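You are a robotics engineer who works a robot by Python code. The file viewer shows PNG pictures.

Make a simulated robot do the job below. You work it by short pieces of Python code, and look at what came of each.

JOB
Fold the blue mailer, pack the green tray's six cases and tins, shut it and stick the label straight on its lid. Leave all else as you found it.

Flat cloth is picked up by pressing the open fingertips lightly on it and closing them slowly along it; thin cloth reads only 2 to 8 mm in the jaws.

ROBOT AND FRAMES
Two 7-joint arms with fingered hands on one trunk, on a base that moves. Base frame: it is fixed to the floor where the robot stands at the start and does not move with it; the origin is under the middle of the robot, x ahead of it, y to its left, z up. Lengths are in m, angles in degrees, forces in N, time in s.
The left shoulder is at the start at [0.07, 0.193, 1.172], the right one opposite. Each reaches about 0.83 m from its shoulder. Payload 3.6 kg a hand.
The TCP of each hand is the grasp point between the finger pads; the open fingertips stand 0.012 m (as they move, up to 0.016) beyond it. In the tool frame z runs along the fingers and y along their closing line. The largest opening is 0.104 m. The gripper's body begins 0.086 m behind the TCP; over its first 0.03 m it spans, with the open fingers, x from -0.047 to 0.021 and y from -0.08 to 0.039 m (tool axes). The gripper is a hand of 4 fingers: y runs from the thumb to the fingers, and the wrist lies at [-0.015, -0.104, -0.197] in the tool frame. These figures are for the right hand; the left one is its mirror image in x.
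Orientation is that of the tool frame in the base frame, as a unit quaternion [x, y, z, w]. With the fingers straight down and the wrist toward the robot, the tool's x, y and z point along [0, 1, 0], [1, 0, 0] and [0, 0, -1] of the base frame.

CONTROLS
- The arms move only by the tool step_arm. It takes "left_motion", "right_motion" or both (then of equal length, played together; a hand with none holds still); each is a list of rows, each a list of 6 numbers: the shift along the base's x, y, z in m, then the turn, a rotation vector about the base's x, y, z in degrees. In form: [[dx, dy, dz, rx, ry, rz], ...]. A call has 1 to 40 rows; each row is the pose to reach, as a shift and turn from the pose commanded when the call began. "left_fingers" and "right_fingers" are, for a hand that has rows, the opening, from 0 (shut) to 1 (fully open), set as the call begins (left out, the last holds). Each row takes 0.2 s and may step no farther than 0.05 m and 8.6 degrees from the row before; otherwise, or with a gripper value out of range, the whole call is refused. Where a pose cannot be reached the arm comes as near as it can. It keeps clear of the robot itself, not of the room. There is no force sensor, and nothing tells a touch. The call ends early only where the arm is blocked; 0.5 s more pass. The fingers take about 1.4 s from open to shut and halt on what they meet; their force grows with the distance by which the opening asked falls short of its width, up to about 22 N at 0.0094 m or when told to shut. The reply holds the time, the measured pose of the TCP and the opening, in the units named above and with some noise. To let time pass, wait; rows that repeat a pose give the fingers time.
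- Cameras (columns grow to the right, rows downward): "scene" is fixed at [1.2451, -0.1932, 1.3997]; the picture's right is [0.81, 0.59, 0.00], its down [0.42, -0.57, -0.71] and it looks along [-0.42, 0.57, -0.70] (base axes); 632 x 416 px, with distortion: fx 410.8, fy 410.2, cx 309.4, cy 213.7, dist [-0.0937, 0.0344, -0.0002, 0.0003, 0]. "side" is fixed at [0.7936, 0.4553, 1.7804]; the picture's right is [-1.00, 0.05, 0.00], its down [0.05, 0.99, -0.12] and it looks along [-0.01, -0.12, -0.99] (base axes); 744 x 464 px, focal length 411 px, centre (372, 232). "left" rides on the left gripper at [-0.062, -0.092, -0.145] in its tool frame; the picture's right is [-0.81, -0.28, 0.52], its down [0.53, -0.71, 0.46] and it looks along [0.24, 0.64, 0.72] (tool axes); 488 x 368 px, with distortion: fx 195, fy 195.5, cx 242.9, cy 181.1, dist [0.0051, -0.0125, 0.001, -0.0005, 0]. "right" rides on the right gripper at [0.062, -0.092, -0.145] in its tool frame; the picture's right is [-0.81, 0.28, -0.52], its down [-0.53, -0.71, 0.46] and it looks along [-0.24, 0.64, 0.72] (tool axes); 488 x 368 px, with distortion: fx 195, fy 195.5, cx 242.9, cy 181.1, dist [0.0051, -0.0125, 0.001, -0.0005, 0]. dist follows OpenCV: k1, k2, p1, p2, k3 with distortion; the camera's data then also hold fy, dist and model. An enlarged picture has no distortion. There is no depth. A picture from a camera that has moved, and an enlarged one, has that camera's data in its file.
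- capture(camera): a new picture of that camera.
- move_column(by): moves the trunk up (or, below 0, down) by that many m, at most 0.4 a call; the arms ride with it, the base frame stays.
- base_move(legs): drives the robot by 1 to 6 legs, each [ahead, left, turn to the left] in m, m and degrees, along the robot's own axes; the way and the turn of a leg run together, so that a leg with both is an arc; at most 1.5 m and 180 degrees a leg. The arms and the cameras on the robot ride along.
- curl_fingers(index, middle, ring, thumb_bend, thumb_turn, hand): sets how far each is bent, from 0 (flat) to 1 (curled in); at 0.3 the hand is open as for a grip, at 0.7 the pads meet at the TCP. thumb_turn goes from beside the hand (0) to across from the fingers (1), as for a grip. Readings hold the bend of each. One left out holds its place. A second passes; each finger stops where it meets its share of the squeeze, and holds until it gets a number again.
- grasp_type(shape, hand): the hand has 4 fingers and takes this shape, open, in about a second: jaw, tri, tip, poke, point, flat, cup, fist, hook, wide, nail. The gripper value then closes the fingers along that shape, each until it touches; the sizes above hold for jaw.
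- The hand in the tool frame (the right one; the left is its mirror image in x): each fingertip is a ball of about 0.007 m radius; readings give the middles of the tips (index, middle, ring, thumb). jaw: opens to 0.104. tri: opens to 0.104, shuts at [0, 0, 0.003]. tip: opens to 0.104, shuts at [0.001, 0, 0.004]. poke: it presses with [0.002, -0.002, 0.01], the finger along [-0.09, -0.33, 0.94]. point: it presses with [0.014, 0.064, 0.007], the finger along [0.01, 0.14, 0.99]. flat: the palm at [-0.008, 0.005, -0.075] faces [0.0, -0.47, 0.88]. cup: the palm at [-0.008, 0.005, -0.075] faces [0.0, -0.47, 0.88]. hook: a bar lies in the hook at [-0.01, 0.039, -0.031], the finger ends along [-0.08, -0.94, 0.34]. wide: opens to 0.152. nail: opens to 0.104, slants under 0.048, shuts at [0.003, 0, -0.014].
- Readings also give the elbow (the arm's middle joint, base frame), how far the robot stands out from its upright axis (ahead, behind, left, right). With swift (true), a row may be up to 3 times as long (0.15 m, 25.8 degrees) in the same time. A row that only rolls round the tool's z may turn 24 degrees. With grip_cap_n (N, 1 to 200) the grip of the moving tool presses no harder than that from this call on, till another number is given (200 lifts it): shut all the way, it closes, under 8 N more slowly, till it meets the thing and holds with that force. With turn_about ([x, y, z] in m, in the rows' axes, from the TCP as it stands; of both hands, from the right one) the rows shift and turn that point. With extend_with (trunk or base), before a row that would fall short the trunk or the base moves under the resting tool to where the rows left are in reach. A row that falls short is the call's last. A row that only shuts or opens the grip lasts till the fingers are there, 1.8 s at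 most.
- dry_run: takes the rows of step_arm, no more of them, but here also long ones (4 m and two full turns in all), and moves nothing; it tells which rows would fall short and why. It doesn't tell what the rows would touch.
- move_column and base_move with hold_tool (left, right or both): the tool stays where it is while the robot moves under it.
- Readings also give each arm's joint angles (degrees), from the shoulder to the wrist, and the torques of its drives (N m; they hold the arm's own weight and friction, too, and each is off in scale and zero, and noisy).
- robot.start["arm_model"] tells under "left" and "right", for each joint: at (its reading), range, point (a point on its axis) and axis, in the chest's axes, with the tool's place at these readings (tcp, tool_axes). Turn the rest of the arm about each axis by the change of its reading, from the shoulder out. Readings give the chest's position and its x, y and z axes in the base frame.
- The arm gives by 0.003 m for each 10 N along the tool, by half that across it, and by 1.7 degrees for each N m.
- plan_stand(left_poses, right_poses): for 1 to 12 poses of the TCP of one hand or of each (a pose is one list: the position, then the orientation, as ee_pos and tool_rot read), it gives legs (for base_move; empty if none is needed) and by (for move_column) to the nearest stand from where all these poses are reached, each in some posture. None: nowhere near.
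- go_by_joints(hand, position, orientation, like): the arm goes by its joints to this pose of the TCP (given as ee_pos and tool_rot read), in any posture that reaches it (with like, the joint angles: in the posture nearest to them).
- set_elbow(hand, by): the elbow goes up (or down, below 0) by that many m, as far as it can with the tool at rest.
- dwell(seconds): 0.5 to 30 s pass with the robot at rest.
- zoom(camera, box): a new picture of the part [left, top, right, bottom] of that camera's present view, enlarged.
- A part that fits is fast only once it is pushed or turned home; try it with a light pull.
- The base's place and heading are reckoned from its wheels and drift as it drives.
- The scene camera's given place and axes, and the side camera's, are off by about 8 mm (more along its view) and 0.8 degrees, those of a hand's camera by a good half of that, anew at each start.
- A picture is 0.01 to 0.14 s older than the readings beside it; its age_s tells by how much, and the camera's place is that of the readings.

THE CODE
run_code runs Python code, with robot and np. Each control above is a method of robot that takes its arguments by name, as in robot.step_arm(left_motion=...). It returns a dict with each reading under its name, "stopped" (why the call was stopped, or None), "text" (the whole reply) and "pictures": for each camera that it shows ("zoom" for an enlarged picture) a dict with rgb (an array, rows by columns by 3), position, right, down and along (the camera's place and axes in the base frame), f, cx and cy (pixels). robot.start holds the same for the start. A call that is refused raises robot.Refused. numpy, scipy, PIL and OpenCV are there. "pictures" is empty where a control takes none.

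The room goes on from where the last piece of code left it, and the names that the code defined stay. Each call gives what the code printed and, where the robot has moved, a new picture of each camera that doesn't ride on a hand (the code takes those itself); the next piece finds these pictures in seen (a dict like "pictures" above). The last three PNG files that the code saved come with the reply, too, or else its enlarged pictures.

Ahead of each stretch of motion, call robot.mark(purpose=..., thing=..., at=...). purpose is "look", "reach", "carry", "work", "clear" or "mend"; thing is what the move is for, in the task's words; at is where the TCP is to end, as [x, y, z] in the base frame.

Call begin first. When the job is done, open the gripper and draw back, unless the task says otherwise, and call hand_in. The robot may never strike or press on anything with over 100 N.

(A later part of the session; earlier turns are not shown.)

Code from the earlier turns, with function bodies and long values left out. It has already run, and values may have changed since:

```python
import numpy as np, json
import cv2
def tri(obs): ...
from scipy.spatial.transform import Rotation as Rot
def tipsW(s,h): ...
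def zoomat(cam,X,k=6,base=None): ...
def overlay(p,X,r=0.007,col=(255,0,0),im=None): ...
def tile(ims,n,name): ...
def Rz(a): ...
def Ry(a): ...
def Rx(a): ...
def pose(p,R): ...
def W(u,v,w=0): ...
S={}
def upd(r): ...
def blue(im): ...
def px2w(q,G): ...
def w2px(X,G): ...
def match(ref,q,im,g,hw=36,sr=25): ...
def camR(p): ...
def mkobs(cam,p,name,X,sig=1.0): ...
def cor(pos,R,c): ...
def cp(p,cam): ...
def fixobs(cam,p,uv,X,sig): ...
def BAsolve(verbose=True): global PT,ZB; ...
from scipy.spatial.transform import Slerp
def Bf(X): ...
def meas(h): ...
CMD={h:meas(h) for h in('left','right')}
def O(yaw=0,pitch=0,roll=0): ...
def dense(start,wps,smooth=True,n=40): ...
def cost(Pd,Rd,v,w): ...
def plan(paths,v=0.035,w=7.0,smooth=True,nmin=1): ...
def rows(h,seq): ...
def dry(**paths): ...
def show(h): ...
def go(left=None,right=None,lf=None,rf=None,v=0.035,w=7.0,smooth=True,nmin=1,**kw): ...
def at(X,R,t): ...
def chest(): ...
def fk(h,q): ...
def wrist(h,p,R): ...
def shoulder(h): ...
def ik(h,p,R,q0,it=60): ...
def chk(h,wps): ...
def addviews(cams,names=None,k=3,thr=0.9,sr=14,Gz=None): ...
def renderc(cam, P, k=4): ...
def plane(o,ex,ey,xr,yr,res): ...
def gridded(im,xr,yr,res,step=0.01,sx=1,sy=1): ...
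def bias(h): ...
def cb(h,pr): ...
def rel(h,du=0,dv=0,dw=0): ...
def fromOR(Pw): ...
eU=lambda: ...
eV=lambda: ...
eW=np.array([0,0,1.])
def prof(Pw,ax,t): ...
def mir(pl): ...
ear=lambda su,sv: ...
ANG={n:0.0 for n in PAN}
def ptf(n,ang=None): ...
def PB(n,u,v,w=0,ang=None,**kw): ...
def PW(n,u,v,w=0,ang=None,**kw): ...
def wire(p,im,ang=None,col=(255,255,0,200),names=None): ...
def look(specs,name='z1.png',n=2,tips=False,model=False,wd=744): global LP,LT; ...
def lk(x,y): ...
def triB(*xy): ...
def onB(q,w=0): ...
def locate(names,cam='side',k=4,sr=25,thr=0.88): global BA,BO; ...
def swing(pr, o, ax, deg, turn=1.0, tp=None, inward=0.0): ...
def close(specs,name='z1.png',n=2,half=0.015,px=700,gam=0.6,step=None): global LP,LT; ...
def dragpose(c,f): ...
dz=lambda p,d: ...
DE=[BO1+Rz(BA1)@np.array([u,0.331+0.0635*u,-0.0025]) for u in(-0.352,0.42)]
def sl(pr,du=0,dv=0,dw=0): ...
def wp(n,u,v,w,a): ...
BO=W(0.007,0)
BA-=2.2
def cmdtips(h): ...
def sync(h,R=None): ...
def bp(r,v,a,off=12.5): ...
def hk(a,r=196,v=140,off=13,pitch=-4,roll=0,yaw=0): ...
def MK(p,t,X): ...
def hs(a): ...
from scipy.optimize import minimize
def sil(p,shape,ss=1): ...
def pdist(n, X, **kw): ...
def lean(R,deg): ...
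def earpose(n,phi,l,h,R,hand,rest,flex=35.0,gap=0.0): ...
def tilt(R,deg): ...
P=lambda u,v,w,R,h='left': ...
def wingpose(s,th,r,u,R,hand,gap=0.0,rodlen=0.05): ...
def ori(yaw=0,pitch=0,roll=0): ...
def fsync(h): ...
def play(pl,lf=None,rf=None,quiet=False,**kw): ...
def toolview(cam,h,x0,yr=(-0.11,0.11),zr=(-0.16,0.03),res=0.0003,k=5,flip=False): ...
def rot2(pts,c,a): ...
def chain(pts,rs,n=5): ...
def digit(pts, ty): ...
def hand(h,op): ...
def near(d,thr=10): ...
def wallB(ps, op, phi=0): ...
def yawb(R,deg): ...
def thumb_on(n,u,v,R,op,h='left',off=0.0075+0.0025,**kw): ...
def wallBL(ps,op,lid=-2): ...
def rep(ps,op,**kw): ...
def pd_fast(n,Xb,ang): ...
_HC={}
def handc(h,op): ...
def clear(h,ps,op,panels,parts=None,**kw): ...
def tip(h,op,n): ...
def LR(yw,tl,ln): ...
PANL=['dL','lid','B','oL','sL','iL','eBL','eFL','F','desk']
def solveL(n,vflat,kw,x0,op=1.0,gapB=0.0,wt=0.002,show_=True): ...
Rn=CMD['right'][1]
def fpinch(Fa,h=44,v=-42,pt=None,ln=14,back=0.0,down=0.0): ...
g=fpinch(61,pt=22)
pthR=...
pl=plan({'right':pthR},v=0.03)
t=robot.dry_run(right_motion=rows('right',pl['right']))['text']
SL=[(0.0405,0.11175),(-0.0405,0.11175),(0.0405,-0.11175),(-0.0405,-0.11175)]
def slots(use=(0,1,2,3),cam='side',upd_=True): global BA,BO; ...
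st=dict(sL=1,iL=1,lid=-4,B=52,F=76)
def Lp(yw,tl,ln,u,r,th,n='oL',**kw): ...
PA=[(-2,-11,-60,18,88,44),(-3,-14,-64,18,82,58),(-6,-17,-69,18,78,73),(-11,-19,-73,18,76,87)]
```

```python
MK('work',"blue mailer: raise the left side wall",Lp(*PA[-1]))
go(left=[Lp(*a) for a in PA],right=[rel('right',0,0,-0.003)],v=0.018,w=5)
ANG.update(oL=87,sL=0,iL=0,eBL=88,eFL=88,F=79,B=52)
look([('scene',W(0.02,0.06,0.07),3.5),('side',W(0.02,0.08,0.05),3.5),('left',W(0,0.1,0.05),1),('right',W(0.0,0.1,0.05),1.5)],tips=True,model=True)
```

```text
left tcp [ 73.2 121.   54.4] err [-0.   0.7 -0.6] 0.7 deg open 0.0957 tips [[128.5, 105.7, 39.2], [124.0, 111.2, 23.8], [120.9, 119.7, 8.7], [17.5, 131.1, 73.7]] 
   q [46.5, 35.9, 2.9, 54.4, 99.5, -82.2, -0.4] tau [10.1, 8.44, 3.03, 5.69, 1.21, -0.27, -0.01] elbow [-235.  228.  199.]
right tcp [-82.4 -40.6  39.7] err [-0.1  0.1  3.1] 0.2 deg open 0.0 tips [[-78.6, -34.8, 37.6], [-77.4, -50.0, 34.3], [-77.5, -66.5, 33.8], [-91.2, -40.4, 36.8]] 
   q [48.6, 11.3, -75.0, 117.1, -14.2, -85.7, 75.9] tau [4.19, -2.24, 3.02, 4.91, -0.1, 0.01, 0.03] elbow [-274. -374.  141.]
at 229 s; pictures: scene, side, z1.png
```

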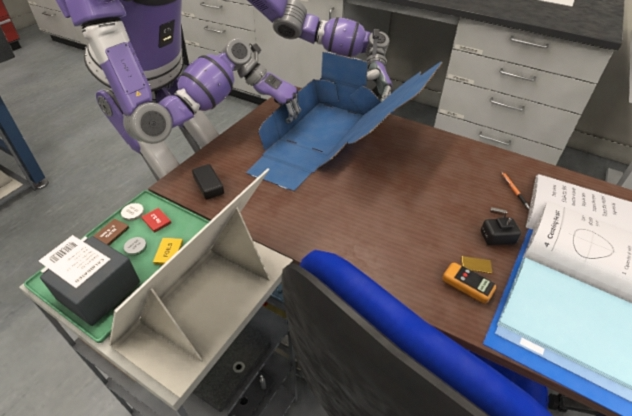

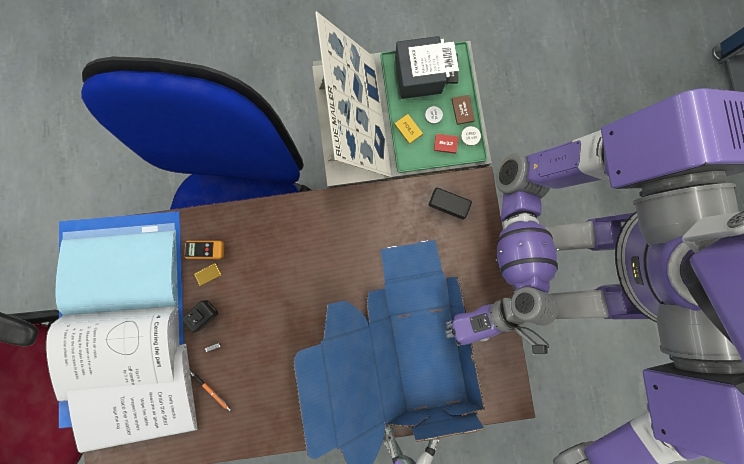

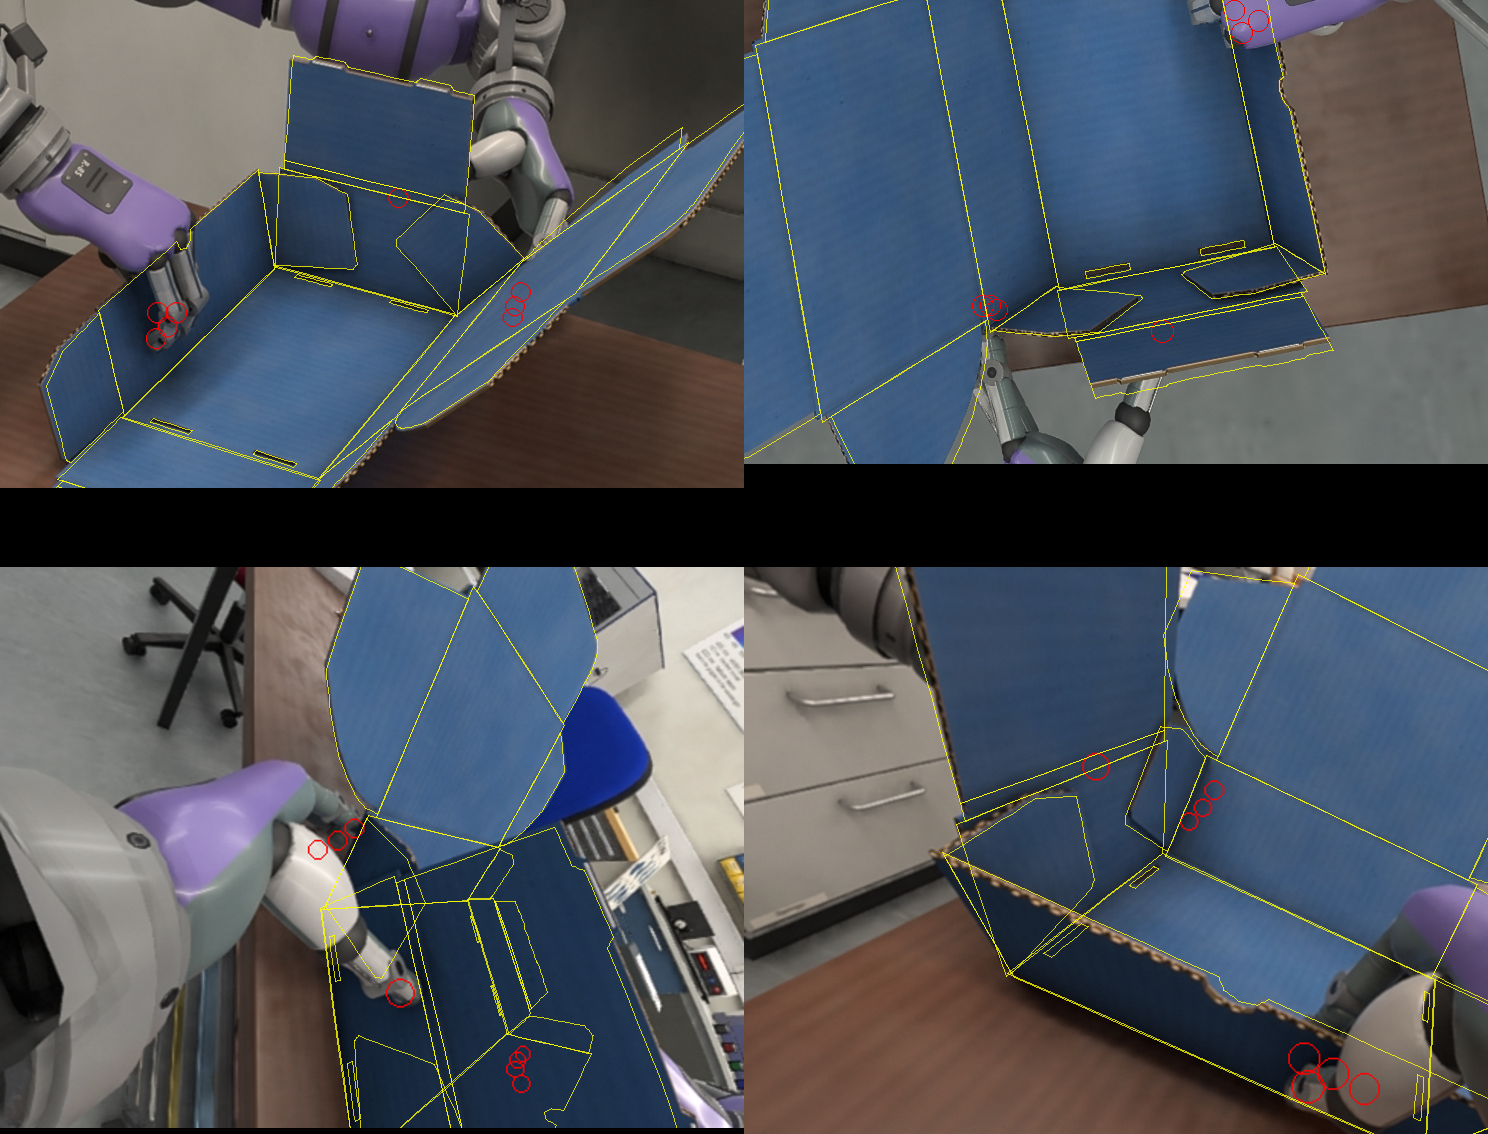

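```python
st=dict(oL=87.5,sL=0,iL=0,eBL=89,eFL=89,lid=-3)
x=[-15,-19,-74,5]; PBs=[]
for B,F_,r in ((64,82,76),(76,85,78),(87,88,84)):
    print('B',B,'r',r,end=' '); ps,x=solveL('oL',118+r,{**st,'B':B,'F':F_},x); PBs.append(ps)
XB=x.copy()
fo=W(-0.0762,0,-0.00125)
MK('work',"blue mailer: bring front and back walls upright",PBs[-1])
go(left=PBs,right=[swing(CMD['right'],fo,eV(),a) for a in (4.5,9)],v=0.012,w=4)
ANG.update(oL=87.5,sL=1,iL=1,eBL=89,eFL=89,F=88,B=87,lid=-3)
look([('scene',W(0.02,0.06,0.09),3.2),('side',W(0.02,0.08,0.05),3.5),('left',W(0,0.1,0.05),1),('right',W(0.0,0.1,0.07),1.5)],tips=True,model=True)
```

```text
B 64 r 76 [-15. -19. -82.  -3.] c 0.4 [[-3.0, 130.0, 74.0], [107.0, 98.0, 41.0], [99.0, 109.0, 10.0]] {'index/B': 0.3, 'middle/B': 3.1, 'thumb/oL': -0.0, 'thumb/sL': 1.3, 'thumb/iL': 5.8, 'index/eBL': 5.4, 'ring/desk': 6.0} d 0.570
B 76 r 78 [-18. -17. -82. -11.] c 0.0 [[-11.0, 130.0, 76.0], [97.0, 92.0, 47.0], [91.0, 103.0, 16.0]] {'index/B': 0.0, 'middle/B': 0.1, 'ring/B': 1.4, 'thumb/oL': 0.0, 'thumb/sL': 0.5, 'thumb/iL': 4.2, 'ring/eBL': 6.0} d 0.570
B 87 r 84 [-21. -22. -82. -11.] c 0.1 [[-11.0, 131.0, 82.0], [94.0, 89.0, 44.0], [85.0, 101.0, 14.0]] {'middle/B': 2.4, 'ring/B': 0.0, 'thumb/oL': 0.5, 'thumb/sL': 0.0, 'thumb/iL': 0.7, 'ring/eBL': 6.0} d 0.570
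left tcp [ 38.2 110.9  61.8] err [-3.  -0.3  1.2] 0.7 deg open 0.0914 tips [[89.5, 88.3, 44.9], [85.9, 90.9, 29.0], [83.7, 98.2, 15.0], [-10.7, 128.0, 82.0]] 
   q [46.5, 35.3, 2.4, 50.9, 103.4, -91.3, -0.7] tau [8.67, 8.18, 2.54, 5.99, 1.16, -0.85, 0.05] elbow [-233.  222.  199.]
right tcp [-77.4 -40.6  39.7] err [-1.1  0.1  2.7] 0.3 deg open 0.0 tips [[-75.4, -32.9, 37.2], [-73.4, -50.0, 33.6], [-75.0, -67.2, 33.0], [-87.7, -40.3, 36.9]] 
   q [50.3, 9.0, -68.9, 115.0, -2.1, -89.3, 72.2] tau [4.88, -3.36, 3.45, 5.64, -0.14, 0.54, 0.1] elbow [-261. -363.  145.]
at 232 s; pictures: scene, side, z1.png
```

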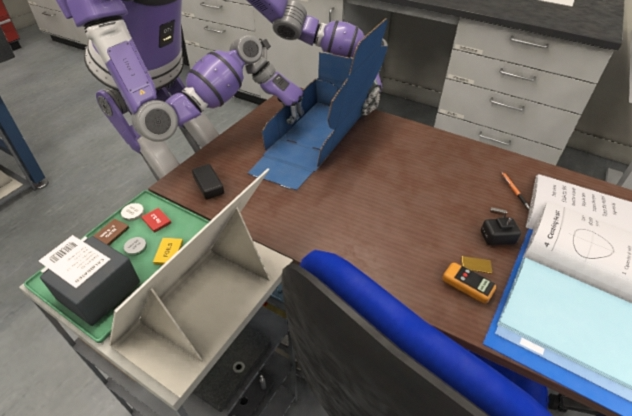

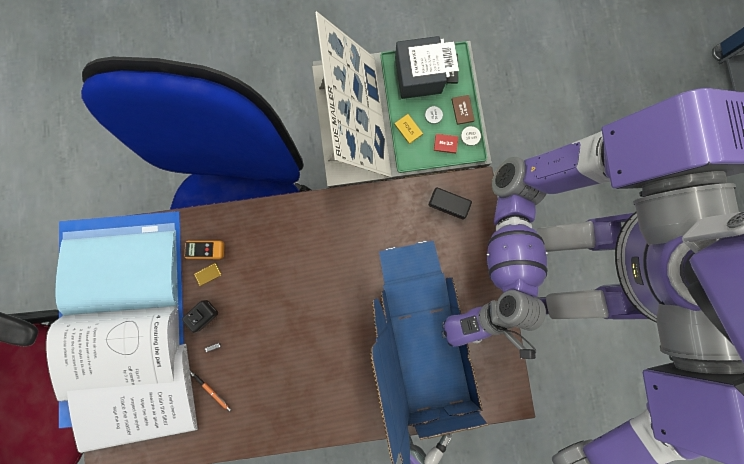

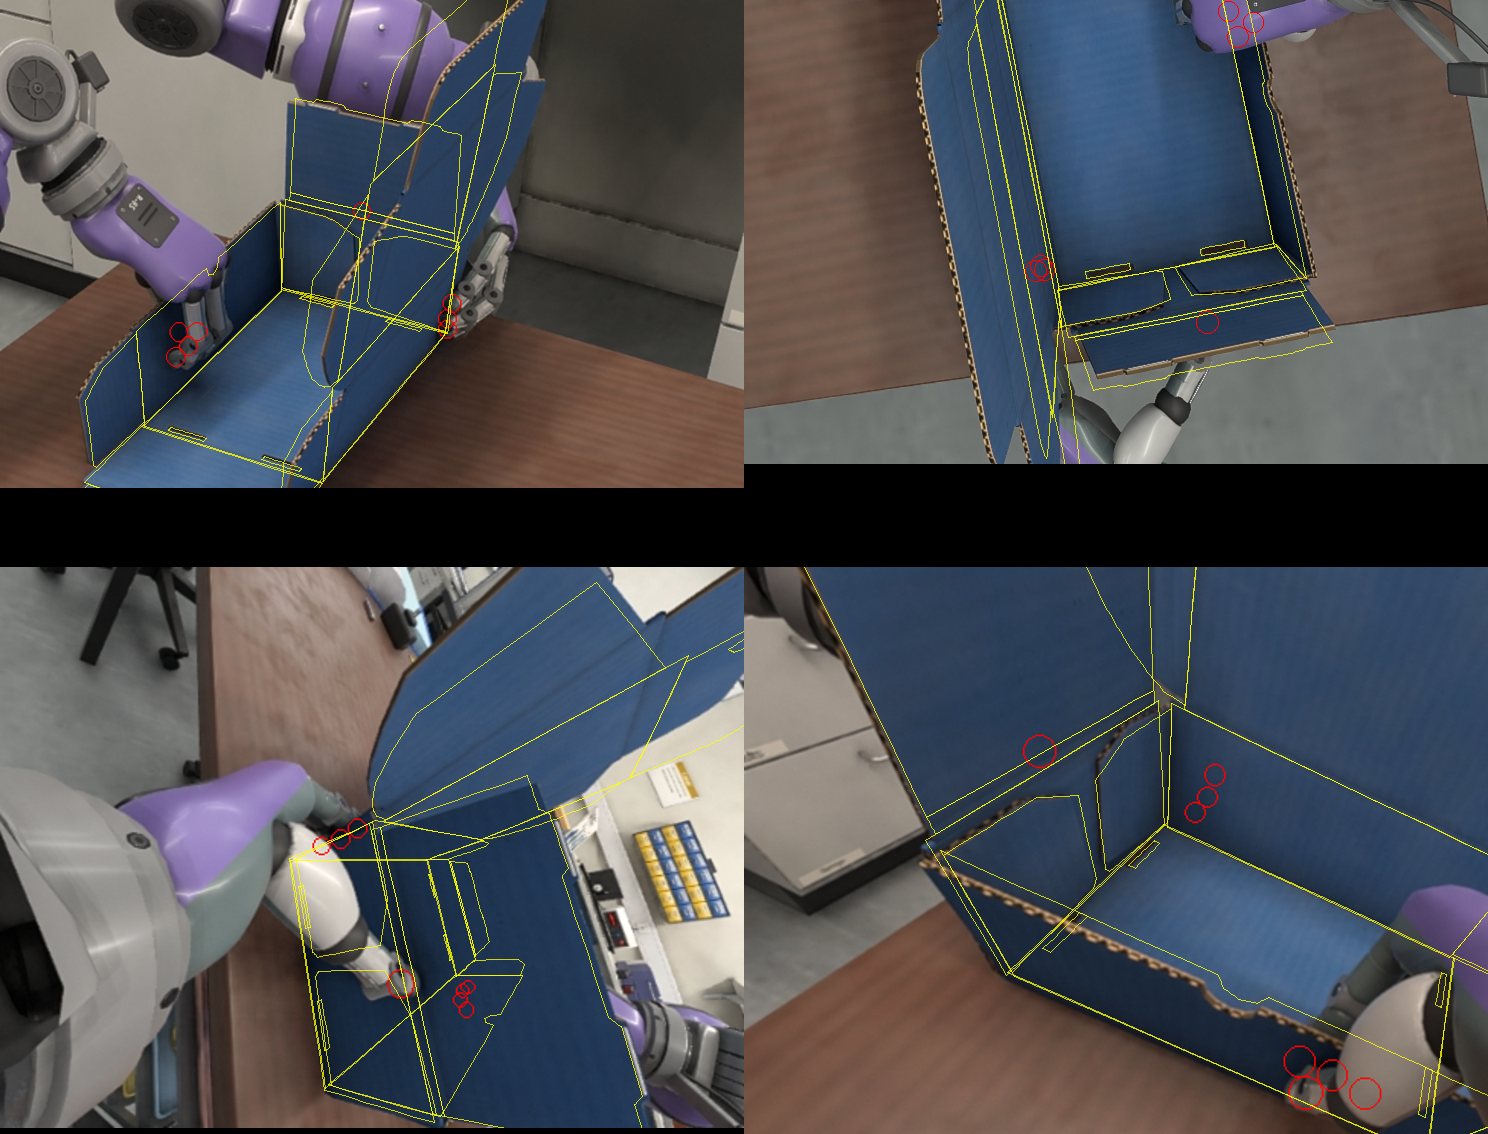

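```python
slots(use=(0,1,2,3)); print(BO,BA)
ANG.update(oL=88.5,sL=1.5,iL=1.5,F=85,B=83,lid=-3)
look([('scene',W(0.02,0.06,0.09),3.2),('side',W(0.02,0.1,0.05),5),('left',W(0,0.1,0.05),1),('right',W(0.0,0.1,0.07),1.5)],tips=True,model=True)
```

```text
4 slots: shift [-1.6  1.1] turn 0.43 res 0.4
[0.6755 0.6626 0.7419] 8.486511412161367
at 237 s; pictures: z1.png
```

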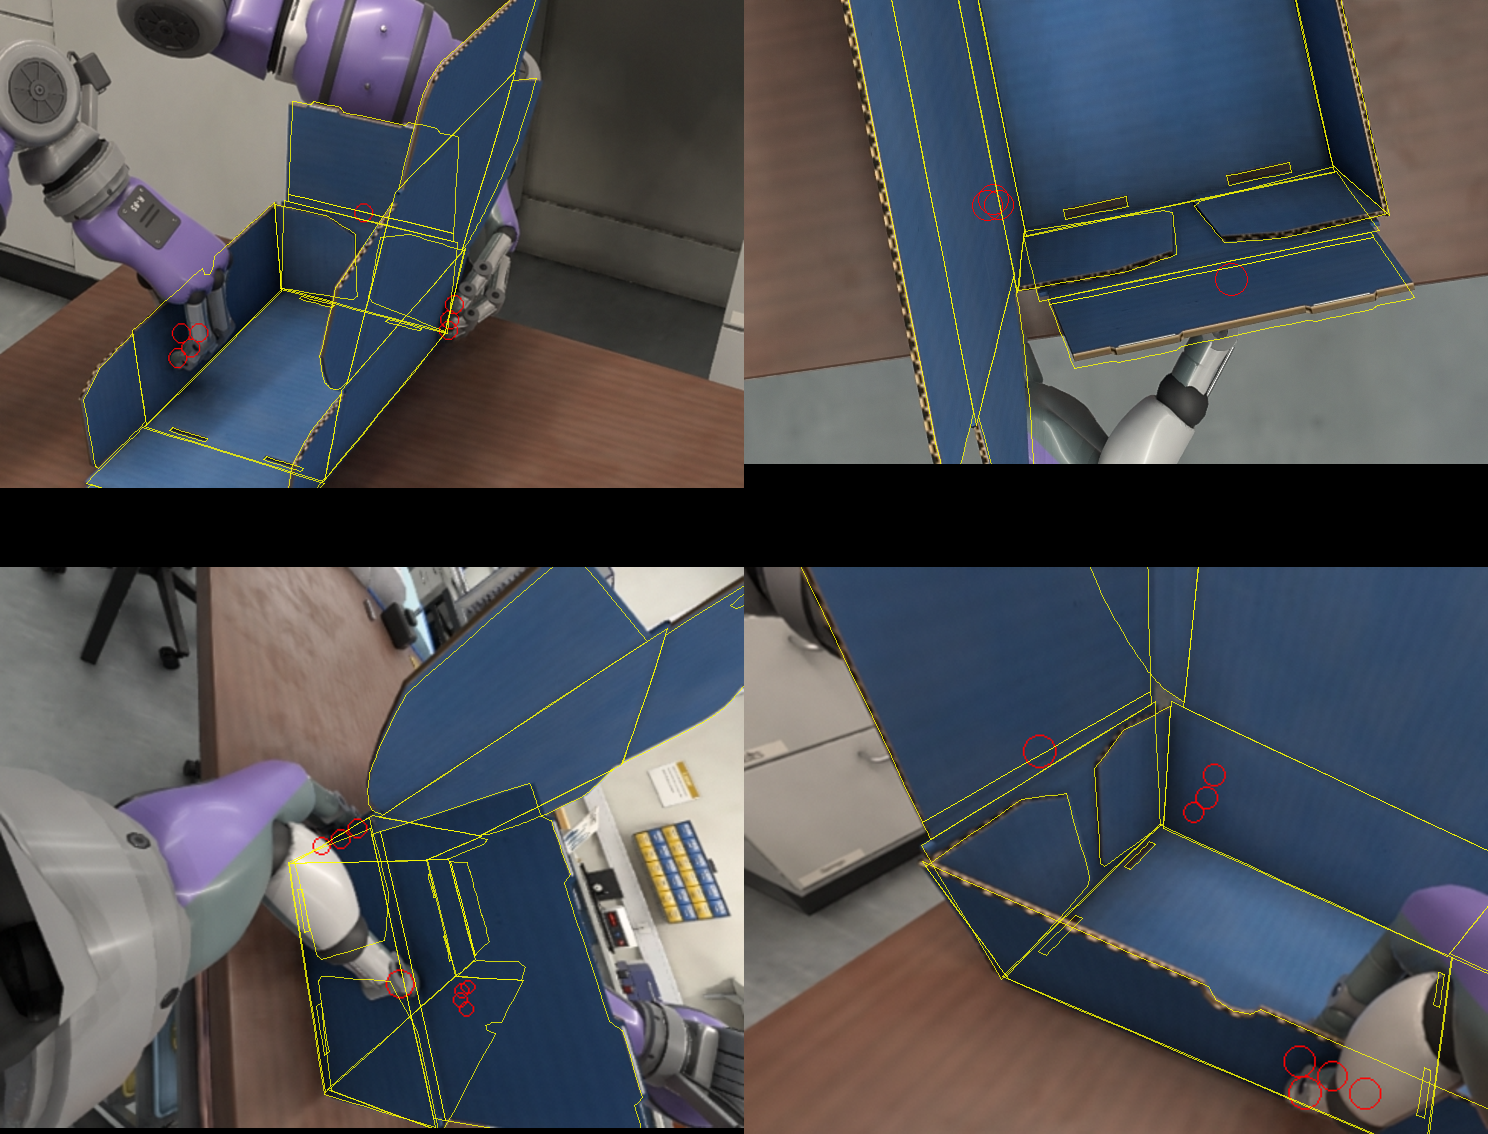

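```python
def hand(h,op):
    ops=dict(zip(('index','middle','ring','thumb'),op if isinstance(op,tuple) else (op,)*4)); parts={}
    for n,x0,x1,dz in (('index',0.010,0.006,0.004),('middle',-0.010,-0.011,0.004),('ring',-0.029,-0.0275,0.0)):
        pts=np.array([[x0,0.030,-0.080+dz],[(x0+x1)/2,0.053,-0.041+dz],[x1,0.056,-0.0145+dz],[x1,0.0524,dz]])
        parts[n]=chain(digit(pts,0.007+0.052*ops[n]),[0.0095,0.008,0.0075,0.007])
    pts=np.array([[0,-0.028,-0.092],[0,-0.039,-0.055],[0,-0.0505,-0.0175],[0,-0.0515,0.0025]])
    parts['thumb']=chain(digit(pts,-0.0075-0.052*ops['thumb']),[0.016,0.012,0.0085,0.0075])
    a,ra=chain(np.array([[-0.026,-0.045,-0.118],[-0.028,0.018,-0.088]]),[0.021,0.017]); b,rb=chain(np.array([[0.0,-0.045,-0.118],[0.004,0.018,-0.088]]),[0.021,0.017]); c,rc=chain(np.array([[-0.012,-0.045,-0.118],[-0.012,0.018,-0.088]]),[0.021,0.017])
    parts['palm']=(np.vstack([a,b,c]),np.hstack([ra,rb,rc]))
    parts['wrist']=(np.array([[-0.015,-0.062,-0.141],[-0.015,-0.085,-0.172],[-0.015,-0.104,-0.197]]),np.array([0.042,0.045,0.05]))
    parts['cam']=(np.array([[0.062,-0.092,-0.145],[0.04,-0.092,-0.16]]),np.array([0.018,0.012]))
    if h=='left': parts={k:(p*np.array([-1,1,1]),r) for k,(p,r) in parts.items()}
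    return parts
def handc(h,op):
    k=(h,op if isinstance(op,tuple) else round(op,3))
    if k not in _HC: _HC[k]=hand(h,op)
    return _HC[k]
def opnow(h):
    f=np.array(S[h+'_fingertips'])[:,1]; return tuple(round(float(x),2) for x in ((f[0]-0.007)/0.052,(f[1]-0.007)/0.052,(f[2]-0.007)/0.052,(-f[3]-0.0075)/0.052))
print(opnow('left'),S['left_bend'])
OPC=(0.92,1.12,1.25,0.98)
def solveL(n,vflat,kw,x0,op=OPC,gapB=0.0,wt=0.003,show_=True,dmax=0.572):
    def ps_(x): return thumb_on(n,x[3],vflat,LR(*x[:3]),op,**kw)
    def cost(x):
        ps=ps_(x); d=clear('left',ps,op,PANL,**kw); c=(d[('index','B')]-gapB)**2
        for k,v in d.items():
            if k[0]=='thumb' and k[1] in ('oL','sL','iL'): c+=min(v+0.3,0)**2*2
            elif k==('index','B'): pass
            elif k[1]=='B' or k==('index','lid'): c+=min(v-2,0)**2
            else: c+=min(v-6,0)**2*0.5
        q=pd_fast('B',Bf(np.array([ps[0]+ps[1]@tip('left',op,'index')])),{**ANG,**kw})[1][0]
        c+=min(-q[2]-9,0)**2+max(q[1]-104,0)**2*0.3+min(q[0]-76.2-52,0)**2*0.05+max(q[0]-76.2-74,0)**2*0.2
        c+=max(np.linalg.norm(wrist('left',*ps)-shoulder('left'))-dmax,0)**2*1e6
        return c+wt*((x[:3]-x0[:3])**2).sum()
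    x0=np.array(x0,float); r=minimize(cost,x0,method='Powell',options=dict(xtol=0.1,ftol=1e-3,maxfev=1500)); ps=ps_(r.x)
    if show_: print(r.x.round(0),'c %.1f'%r.fun,[(Bf(ps[0]+ps[1]@tip('left',op,t))*1000).round().tolist() for t in ('thumb','index','ring')],near(clear('left',ps,op,PANL,**kw),5),'d %.3f'%np.linalg.norm(wrist('left',*ps)-shoulder('left')))
    return ps,r.x
st=dict(eBL=91,eFL=91,lid=-3,B=88,F=88,oL=90)
x=np.array([-18,-22,-82,-12.]); PC=[]
for psi,r in ((4,15),(8,34),(25,38),(45,38),(65,37),(82,36),(95,35)):
    print('psi',psi,end=' '); ps,x=solveL('iL',205.6+r,{**st,'sL':psi/2,'iL':psi/2},x); PC.append(ps)
chk('left',PC)
```

```text
(0.98, 1.02, 1.04, 0.92) [0.32, 0.3, 0.29, 0.38, 0.98]
psi 4 [-18. -22. -82. -14.] c 0.0 [[-14.0, 126.0, 102.0], [87.0, 89.0, 65.0], [96.0, 103.0, 29.0]] {'index/B': -0.0, 'thumb/iL': 0.0} d 0.547
psi 8 [-18. -28. -82.  -9.] c 0.1 [[-9.0, 122.0, 121.0], [87.0, 87.0, 73.0], [92.0, 103.0, 37.0]] {'index/lid': 2.7, 'index/B': -0.0, 'middle/B': 4.0, 'thumb/iL': -0.0} d 0.536
psi 25 [-14. -30. -84. -10.] c 0.1 [[-10.0, 109.0, 125.0], [87.0, 81.0, 73.0], [90.0, 95.0, 36.0]] {'index/lid': 2.8, 'index/B': 0.0, 'middle/B': 2.8, 'ring/B': 3.7, 'thumb/iL': 0.0} d 0.522
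psi 45 [-15. -33. -87.  -6.] c 2.7 [[-6.0, 95.0, 119.0], [88.0, 66.0, 63.0], [88.0, 80.0, 26.0]] {'palm/dL': 4.9, 'index/B': 1.0, 'middle/B': 2.8, 'ring/B': 2.7, 'ring/oL': 4.9, 'thumb/iL': 0.0} d 0.524
psi 65 [-10. -35. -80.  -5.] c 10.0 [[-5.0, 85.0, 109.0], [88.0, 64.0, 49.0], [88.0, 82.0, 13.0]] {'palm/dL': 4.0, 'index/B': 2.1, 'middle/B': 3.3, 'ring/B': 2.8, 'middle/oL': 4.5, 'ring/oL': 4.3, 'thumb/iL': 0.0, 'ring/eBL': 4.8} d 0.511
psi 82 [ -9. -31. -78.  -8.] c 21.3 [[-8.0, 79.0, 99.0], [89.0, 59.0, 44.0], [91.0, 77.0, 10.0]] {'palm/dL': 3.3, 'index/B': 3.0, 'middle/B': 4.4, 'middle/oL': 4.0, 'ring/oL': 3.7, 'thumb/sL': 4.1, 'thumb/iL': 0.0, 'middle/eBL': 4.5} d 0.508
psi 95 [ -3. -27. -73. -14.] c 18.6 [[-14.0, 77.0, 90.0], [89.0, 68.0, 43.0], [93.0, 88.0, 10.0]] {'index/B': 3.2, 'middle/B': 4.8, 'index/oL': 4.4, 'middle/oL': 3.9, 'thumb/oL': 4.3, 'thumb/sL': 0.2, 'thumb/iL': -0.0, 'index/eBL': 4.4, 'middle/eBL': 4.9} d 0.487
left [ 38. 109.  80.] d 0.547 q [ 41.  37.   5.  61. 105. -88.   6.] e 0.0000 elbow [-255.  232.  194.] wrist [ 12. 325. 131.]
left [ 40. 107.  94.] d 0.536 q [ 41.  39.   4.  66. 104. -88.  15.] e 0.0000 elbow [-257.  240.  200.] wrist [ 18. 320. 155.]
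left [39. 97. 95.] d 0.522 q [ 36.  38.   6.  71. 104. -83.  21.] e 0.0000 elbow [-275.  239.  192.] wrist [  3. 309. 152.]
left [41. 83. 88.] d 0.524 q [ 37.  36.   5.  70. 104. -83.  24.] e 0.0000 elbow [-272.  231.  187.] wrist [  6. 297. 141.]
left [42. 77. 76.] d 0.511 q [ 35.  37.   3.  76.  99. -79.  28.] e 0.0000 elbow [-279.  237.  189.] wrist [  5. 283. 153.]
left [41. 71. 68.] d 0.508 q [ 34.  36.   3.  76.  98. -77.  24.] e 0.0000 elbow [-284.  232.  184.] wrist [ -0. 277. 146.]
left [39. 75. 64.] d 0.487 q [ 28.  36.   7.  84.  96. -70.  23.] e 0.0000 elbow [-310.  235.  180.] wrist [-25. 272. 149.]
at 237 s; pictures: none, as the robot has not moved
```

```python
MK('work',"blue mailer: roll the left inner wall over",PC[-1])
r=upd(robot.curl_fingers(middle=0.25,ring=0.2,hand='left')); print(opnow('left'),S['left_bend'])
fo=W(-0.0762,0,-0.00125)
go(left=PC[:4],right=[sl(swing(CMD['right'],fo,eV(),3),0,0,-0.001)],v=0.012,w=4)
ANG.update(oL=90,sL=22,iL=22,eBL=91,eFL=91,F=88,B=87,lid=-3)
look([('scene',W(0.02,0.06,0.09),3.2),('side',W(0.02,0.1,0.05),5),('left',W(0,0.1,0.05),1),('right',W(0.0,0.1,0.07),1.5)],tips=True,model=True)
```

```text
(1.02, 1.17, 1.29, 0.97) [0.3, 0.25, 0.2, 0.38, 0.98]
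left tcp [41.2 86.1 91.1] err [-0.1  3.5  3.5] 0.6 deg open 0.1043 tips [[91.6, 69.9, 62.9], [89.9, 71.8, 44.8], [88.7, 81.7, 26.8], [-6.4, 99.1, 123.5]] 
   q [36.5, 37.7, 3.3, 71.3, 105.6, -81.4, 24.7] tau [6.65, 6.49, 1.81, 6.71, 1.07, -0.93, 0.05] elbow [-276.  237.  187.]
right tcp [-74.1 -42.   39.2] err [-1.1 -0.7  3.3] 0.3 deg open 0.0 tips [[-72.4, -36.4, 36.5], [-70.7, -50.9, 32.3], [-71.4, -68.6, 32.6], [-84.5, -41.6, 37.0]] 
   q [51.7, 8.5, -67.8, 113.9, 1.7, -90.5, 71.9] tau [4.89, -3.84, 3.04, 4.51, -0.02, 0.61, 0.05] elbow [-255. -362.  150.]
at 239 s; pictures: scene, side, z1.png
```

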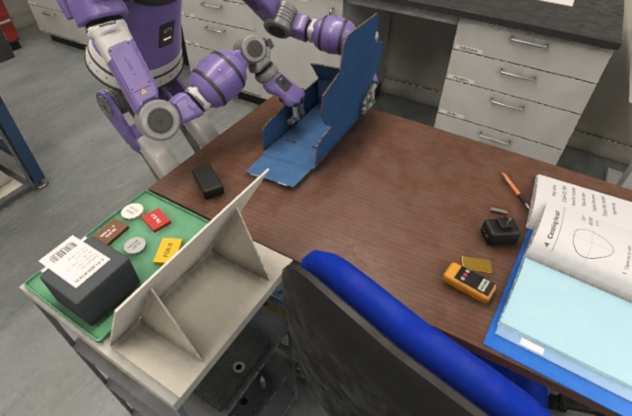

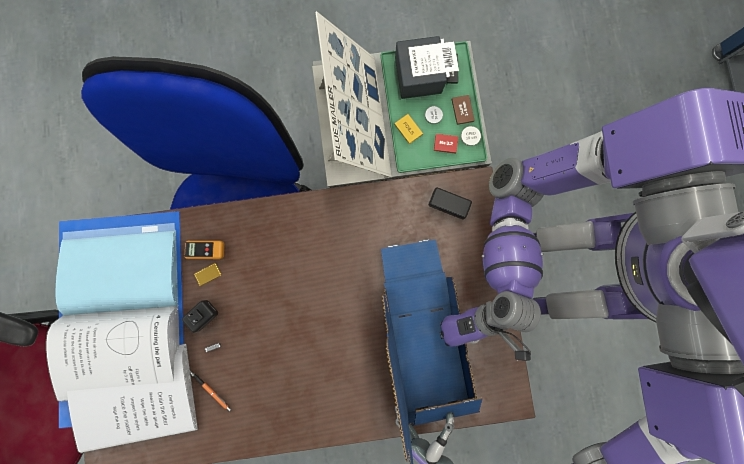

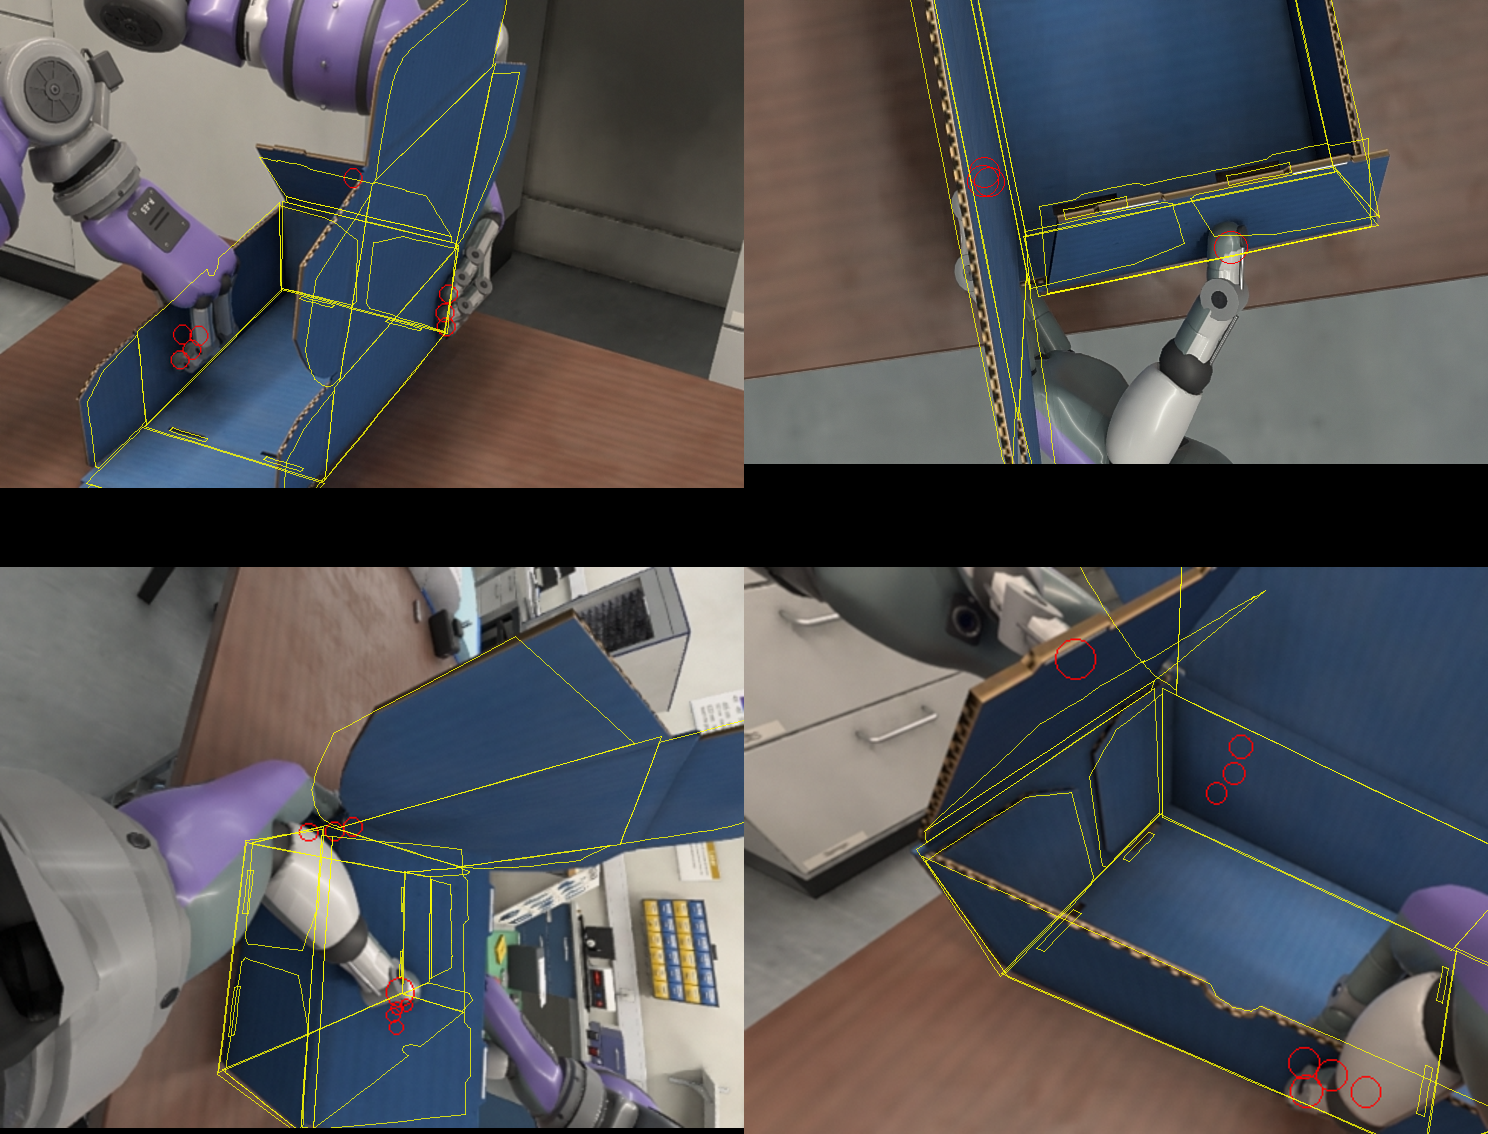

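```python
go(left=PC[4:],v=0.012,w=4)
ANG.update(oL=90,sL=45,iL=45,eBL=91,eFL=91,F=88,B=84,lid=-3)
slots(use=(2,3),upd_=False)
look([('scene',W(0.02,0.06,0.07),4),('side',W(0.02,0.1,0.05),5),('left',W(0,0.1,0.05),1),('right',W(0.0,0.1,0.07),1.5)],tips=True,model=True)
```

```text
left tcp [38.1 74.5 66.3] err [-0.5 -0.6  2.4] 1.0 deg open 0.1026 tips [[92.9, 67.7, 42.8], [92.5, 72.9, 26.0], [92.2, 84.7, 8.8], [-12.5, 75.1, 94.9]] 
   q [27.9, 37.2, 5.2, 83.8, 97.1, -68.6, 24.6] tau [5.66, 8.33, 3.48, 4.83, 0.17, -0.13, -0.32] elbow [-310.  240.  180.]
2 slots: shift [-0.1 -2.1] turn -0.64 res 0.1
at 241 s; pictures: scene, side, z1.png
```

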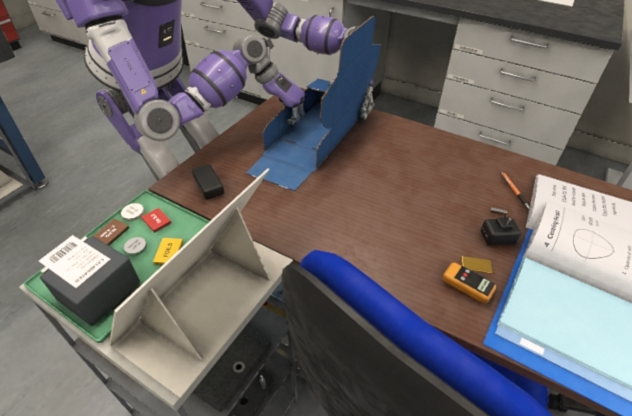

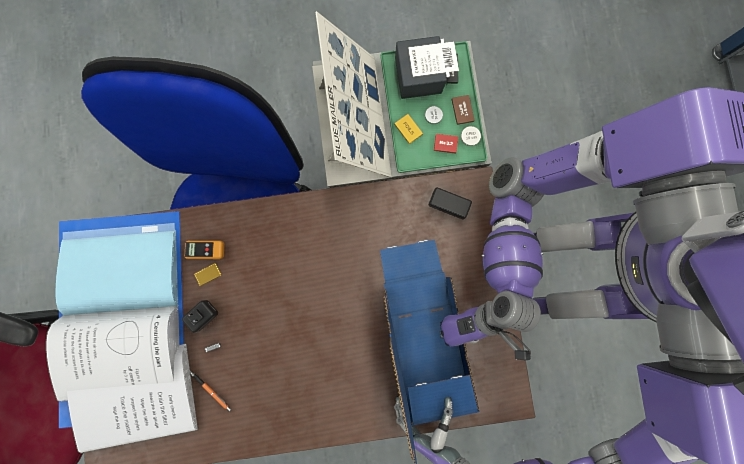

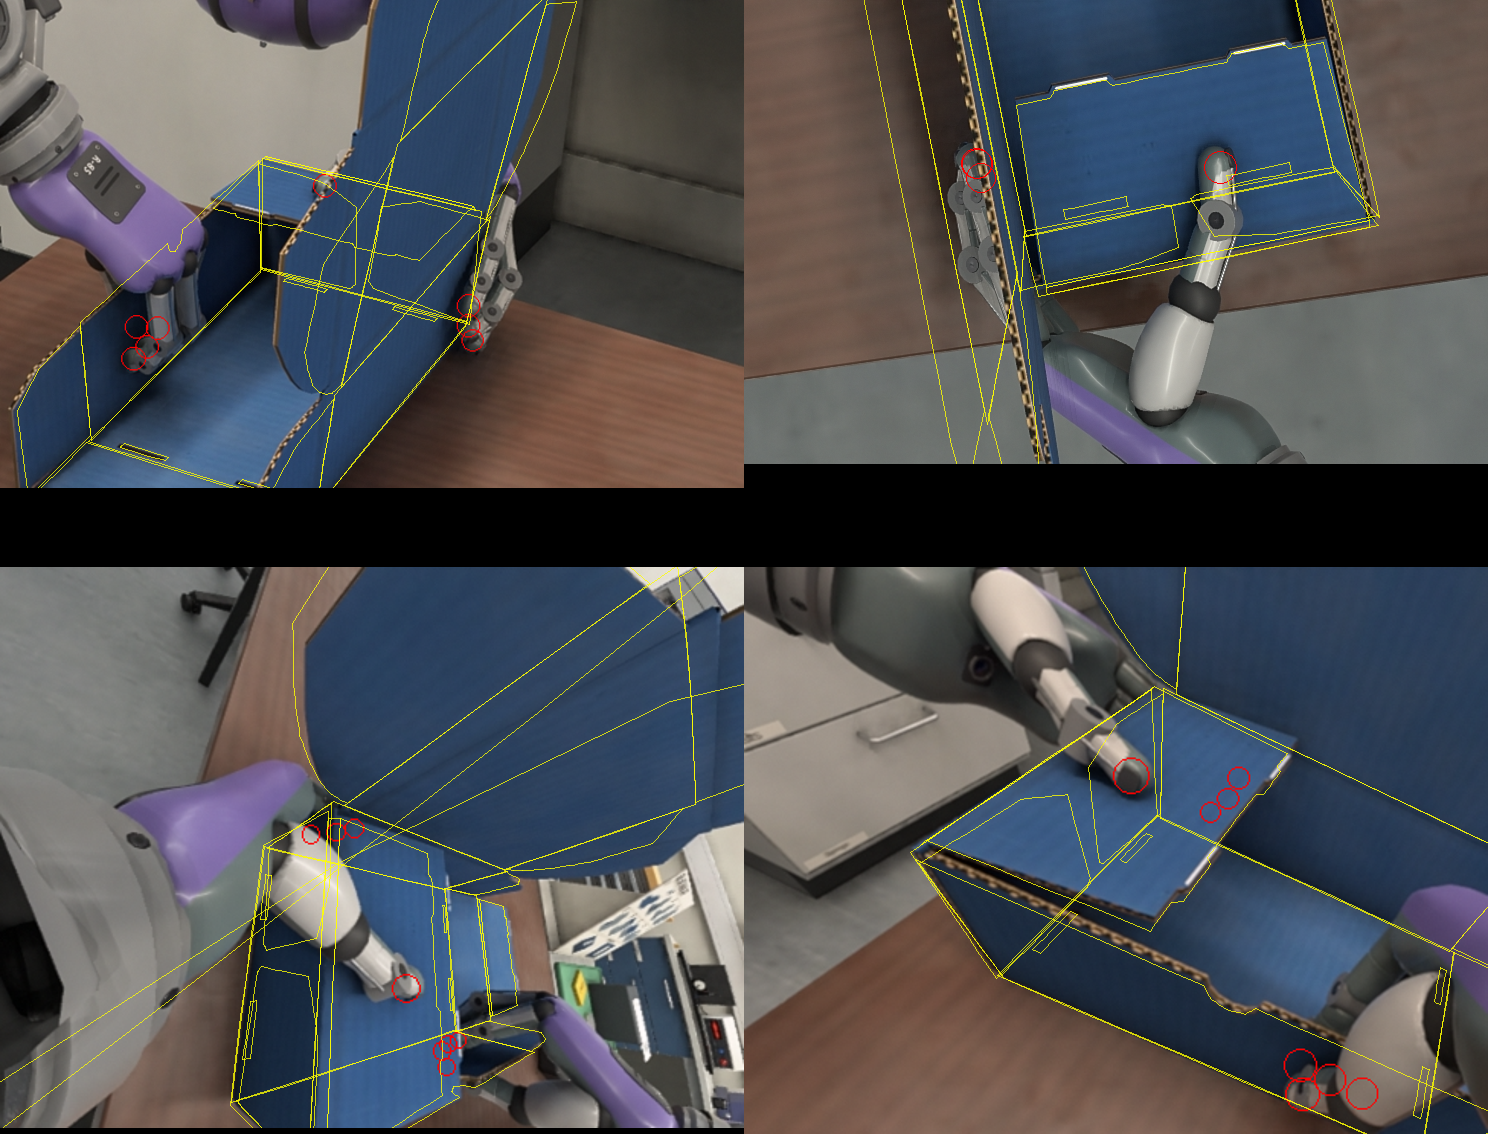

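```python
slots(use=(2,3)); ANG.update(oL=90.5,sL=43,iL=44,B=89,lid=-1)
print(opnow('left'))
OPC=(1.0,1.15,1.27,0.98); tT=tip('left',OPC,'thumb'); print(tT,S['left_fingertips'])
Rc=CMD['left'][1]; Xt=CMD['left'][0]+Rc@tT; print('thumb cmd',(Bf(Xt)*1000).round(1))
Rf=O(86,-24)
def trans(Rs,X0):
    out=[]; X=X0.copy(); Rp=Rc
    for R_ in Rs:
        dw=Rot.from_matrix(R_@Rp.T).as_rotvec(); X=X+0.0075*np.cross(dw,eW); Rp=R_; out.append(at(X,R_,tT))
    return out
def slerp(Ra,Rb,n): return list(Slerp([0,1],Rot.from_matrix([Ra,Rb]))(np.linspace(0,1,n+1)[1:]).as_matrix())
for name,Rs in (('direct',slerp(Rc,Rf,8)),('via',slerp(Rc,LR(28,-27,-60),4)+slerp(LR(28,-27,-60),Rf,5))):
    print(name)
    for ps in trans(Rs,Xt):
        print([(Bf(ps[0]+ps[1]@tip('left',OPC,t))*1000).round().tolist() for t in ('thumb','index','ring')],near(clear('left',ps,OPC,PANL),4))
TR=trans(slerp(Rc,LR(28,-27,-60),4)+slerp(LR(28,-27,-60),Rf,5),Xt); chk('left',TR[1::2]+TR[-1:])
```

```text
2 slots: shift [-0.1 -2.1] turn -0.64 res 0.1
(1.01, 1.15, 1.29, 0.97)
[-0.     -0.0585  0.0005] [[-0.0054, 0.0597, 0.0025], [0.0107, 0.0668, 0.0017], [0.029, 0.0739, -0.0052], [-0.0026, -0.0581, 0.0015]]
thumb cmd [-14.4  79.5  90.2]
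direct
[[-14.0, 79.0, 90.0], [88.0, 88.0, 32.0], [83.0, 111.0, 3.0]] {'index/B': 3.1, 'middle/B': 1.3, 'ring/B': -1.2, 'middle/oL': 0.9, 'ring/oL': -1.9, 'thumb/sL': 2.1, 'thumb/iL': -4.9, 'middle/eBL': 2.3, 'ring/eBL': -0.9, 'ring/desk': -1.8}
[[-13.0, 78.0, 90.0], [81.0, 104.0, 25.0], [71.0, 130.0, -1.0]] {'index/B': -3.7, 'middle/B': -7.6, 'index/oL': -2.4, 'middle/oL': -8.3, 'ring/oL': 3.3, 'thumb/iL': -4.9, 'index/eBL': -2.0, 'middle/eBL': -7.7, 'ring/desk': -5.5}
[[-12.0, 77.0, 90.0], [72.0, 120.0, 21.0], [57.0, 147.0, -1.0]] {'index/B': -1.3, 'index/oL': -6.2, 'thumb/iL': -5.0, 'index/eBL': -3.1, 'middle/desk': 3.4, 'ring/desk': -5.8}
[[-12.0, 76.0, 90.0], [61.0, 135.0, 19.0], [41.0, 163.0, 2.0]] {'thumb/iL': -5.0, 'middle/desk': 4.0, 'ring/desk': -2.7}
[[-11.0, 75.0, 90.0], [48.0, 149.0, 20.0], [24.0, 176.0, 8.0]] {'thumb/iL': -5.1, 'ring/desk': 3.8}
[[-10.0, 74.0, 90.0], [34.0, 161.0, 25.0], [7.0, 187.0, 18.0]] {'thumb/iL': -5.1}
[[-9.0, 74.0, 90.0], [20.0, 171.0, 32.0], [-11.0, 194.0, 30.0]] {'thumb/iL': -5.1}
[[-9.0, 73.0, 90.0], [5.0, 179.0, 41.0], [-28.0, 198.0, 45.0]] {'thumb/iL': -5.2}
via
[[-14.0, 79.0, 90.0], [92.0, 85.0, 41.0], [90.0, 107.0, 10.0]] {'thumb/sL': 1.0, 'thumb/iL': -4.9}
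[[-14.0, 79.0, 90.0], [90.0, 99.0, 40.0], [85.0, 121.0, 10.0]] {'middle/B': 3.3, 'ring/B': 2.7, 'middle/oL': 2.6, 'ring/oL': 0.2, 'thumb/sL': 2.6, 'thumb/iL': -4.9, 'middle/eBL': 3.5, 'ring/eBL': 2.7}
[[-14.0, 78.0, 90.0], [87.0, 112.0, 40.0], [79.0, 135.0, 11.0]] {'index/B': 1.5, 'middle/B': 1.7, 'index/oL': 1.1, 'middle/oL': -0.8, 'thumb/iL': -4.9, 'index/eBL': 1.7, 'middle/eBL': 1.7}
[[-14.0, 78.0, 90.0], [82.0, 124.0, 41.0], [71.0, 148.0, 13.0]] {'index/B': 2.6, 'index/oL': -0.2, 'thumb/iL': -4.9, 'index/eBL': 2.5}
[[-13.0, 77.0, 90.0], [70.0, 138.0, 33.0], [53.0, 164.0, 11.0]] {'thumb/iL': -5.0}
[[-12.0, 76.0, 90.0], [55.0, 151.0, 29.0], [33.0, 177.0, 12.0]] {'thumb/iL': -5.0}
[[-11.0, 75.0, 90.0], [39.0, 163.0, 29.0], [12.0, 188.0, 19.0]] {'thumb/iL': -5.0}
[[-9.0, 75.0, 90.0], [22.0, 173.0, 33.0], [-8.0, 195.0, 30.0]] {'thumb/iL': -5.1}
[[-8.0, 74.0, 90.0], [5.0, 180.0, 41.0], [-27.0, 199.0, 45.0]] {'thumb/iL': -5.1}
left [36. 91. 63.] d 0.442 q [ 18.  39.   9.  97.  87. -56.  39.] e 0.0000 elbow [-355.  251.  189.] wrist [-66. 259. 169.]
left [ 32. 103.  64.] d 0.398 q [  9.  39.  11. 109.  69. -48.  60.] e 0.0001 elbow [-388.  256.  196.] wrist [-99. 235. 187.]
left [ 19. 115.  59.] d 0.358 q [ 15.  43.   6. 119.  44. -72.  92.] e 0.0000 elbow [-361.  268.  204.] wrist [-85. 189. 242.]
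left [  3. 124.  62.] d 0.355 q [  31.   45.   -7.  119.   37. -102.  110.] e 0.0000 elbow [-297.  263.  207.] wrist [-47. 138. 280.]
left [ -5. 127.  67.] d 0.369 q [  42.   46.  -18.  116.   39. -114.  119.] e 0.0000 elbow [-258.  263.  221.] wrist [-21. 113. 289.]
at 241 s; pictures: 1052_zoom.png, 1055_zoom.png
```

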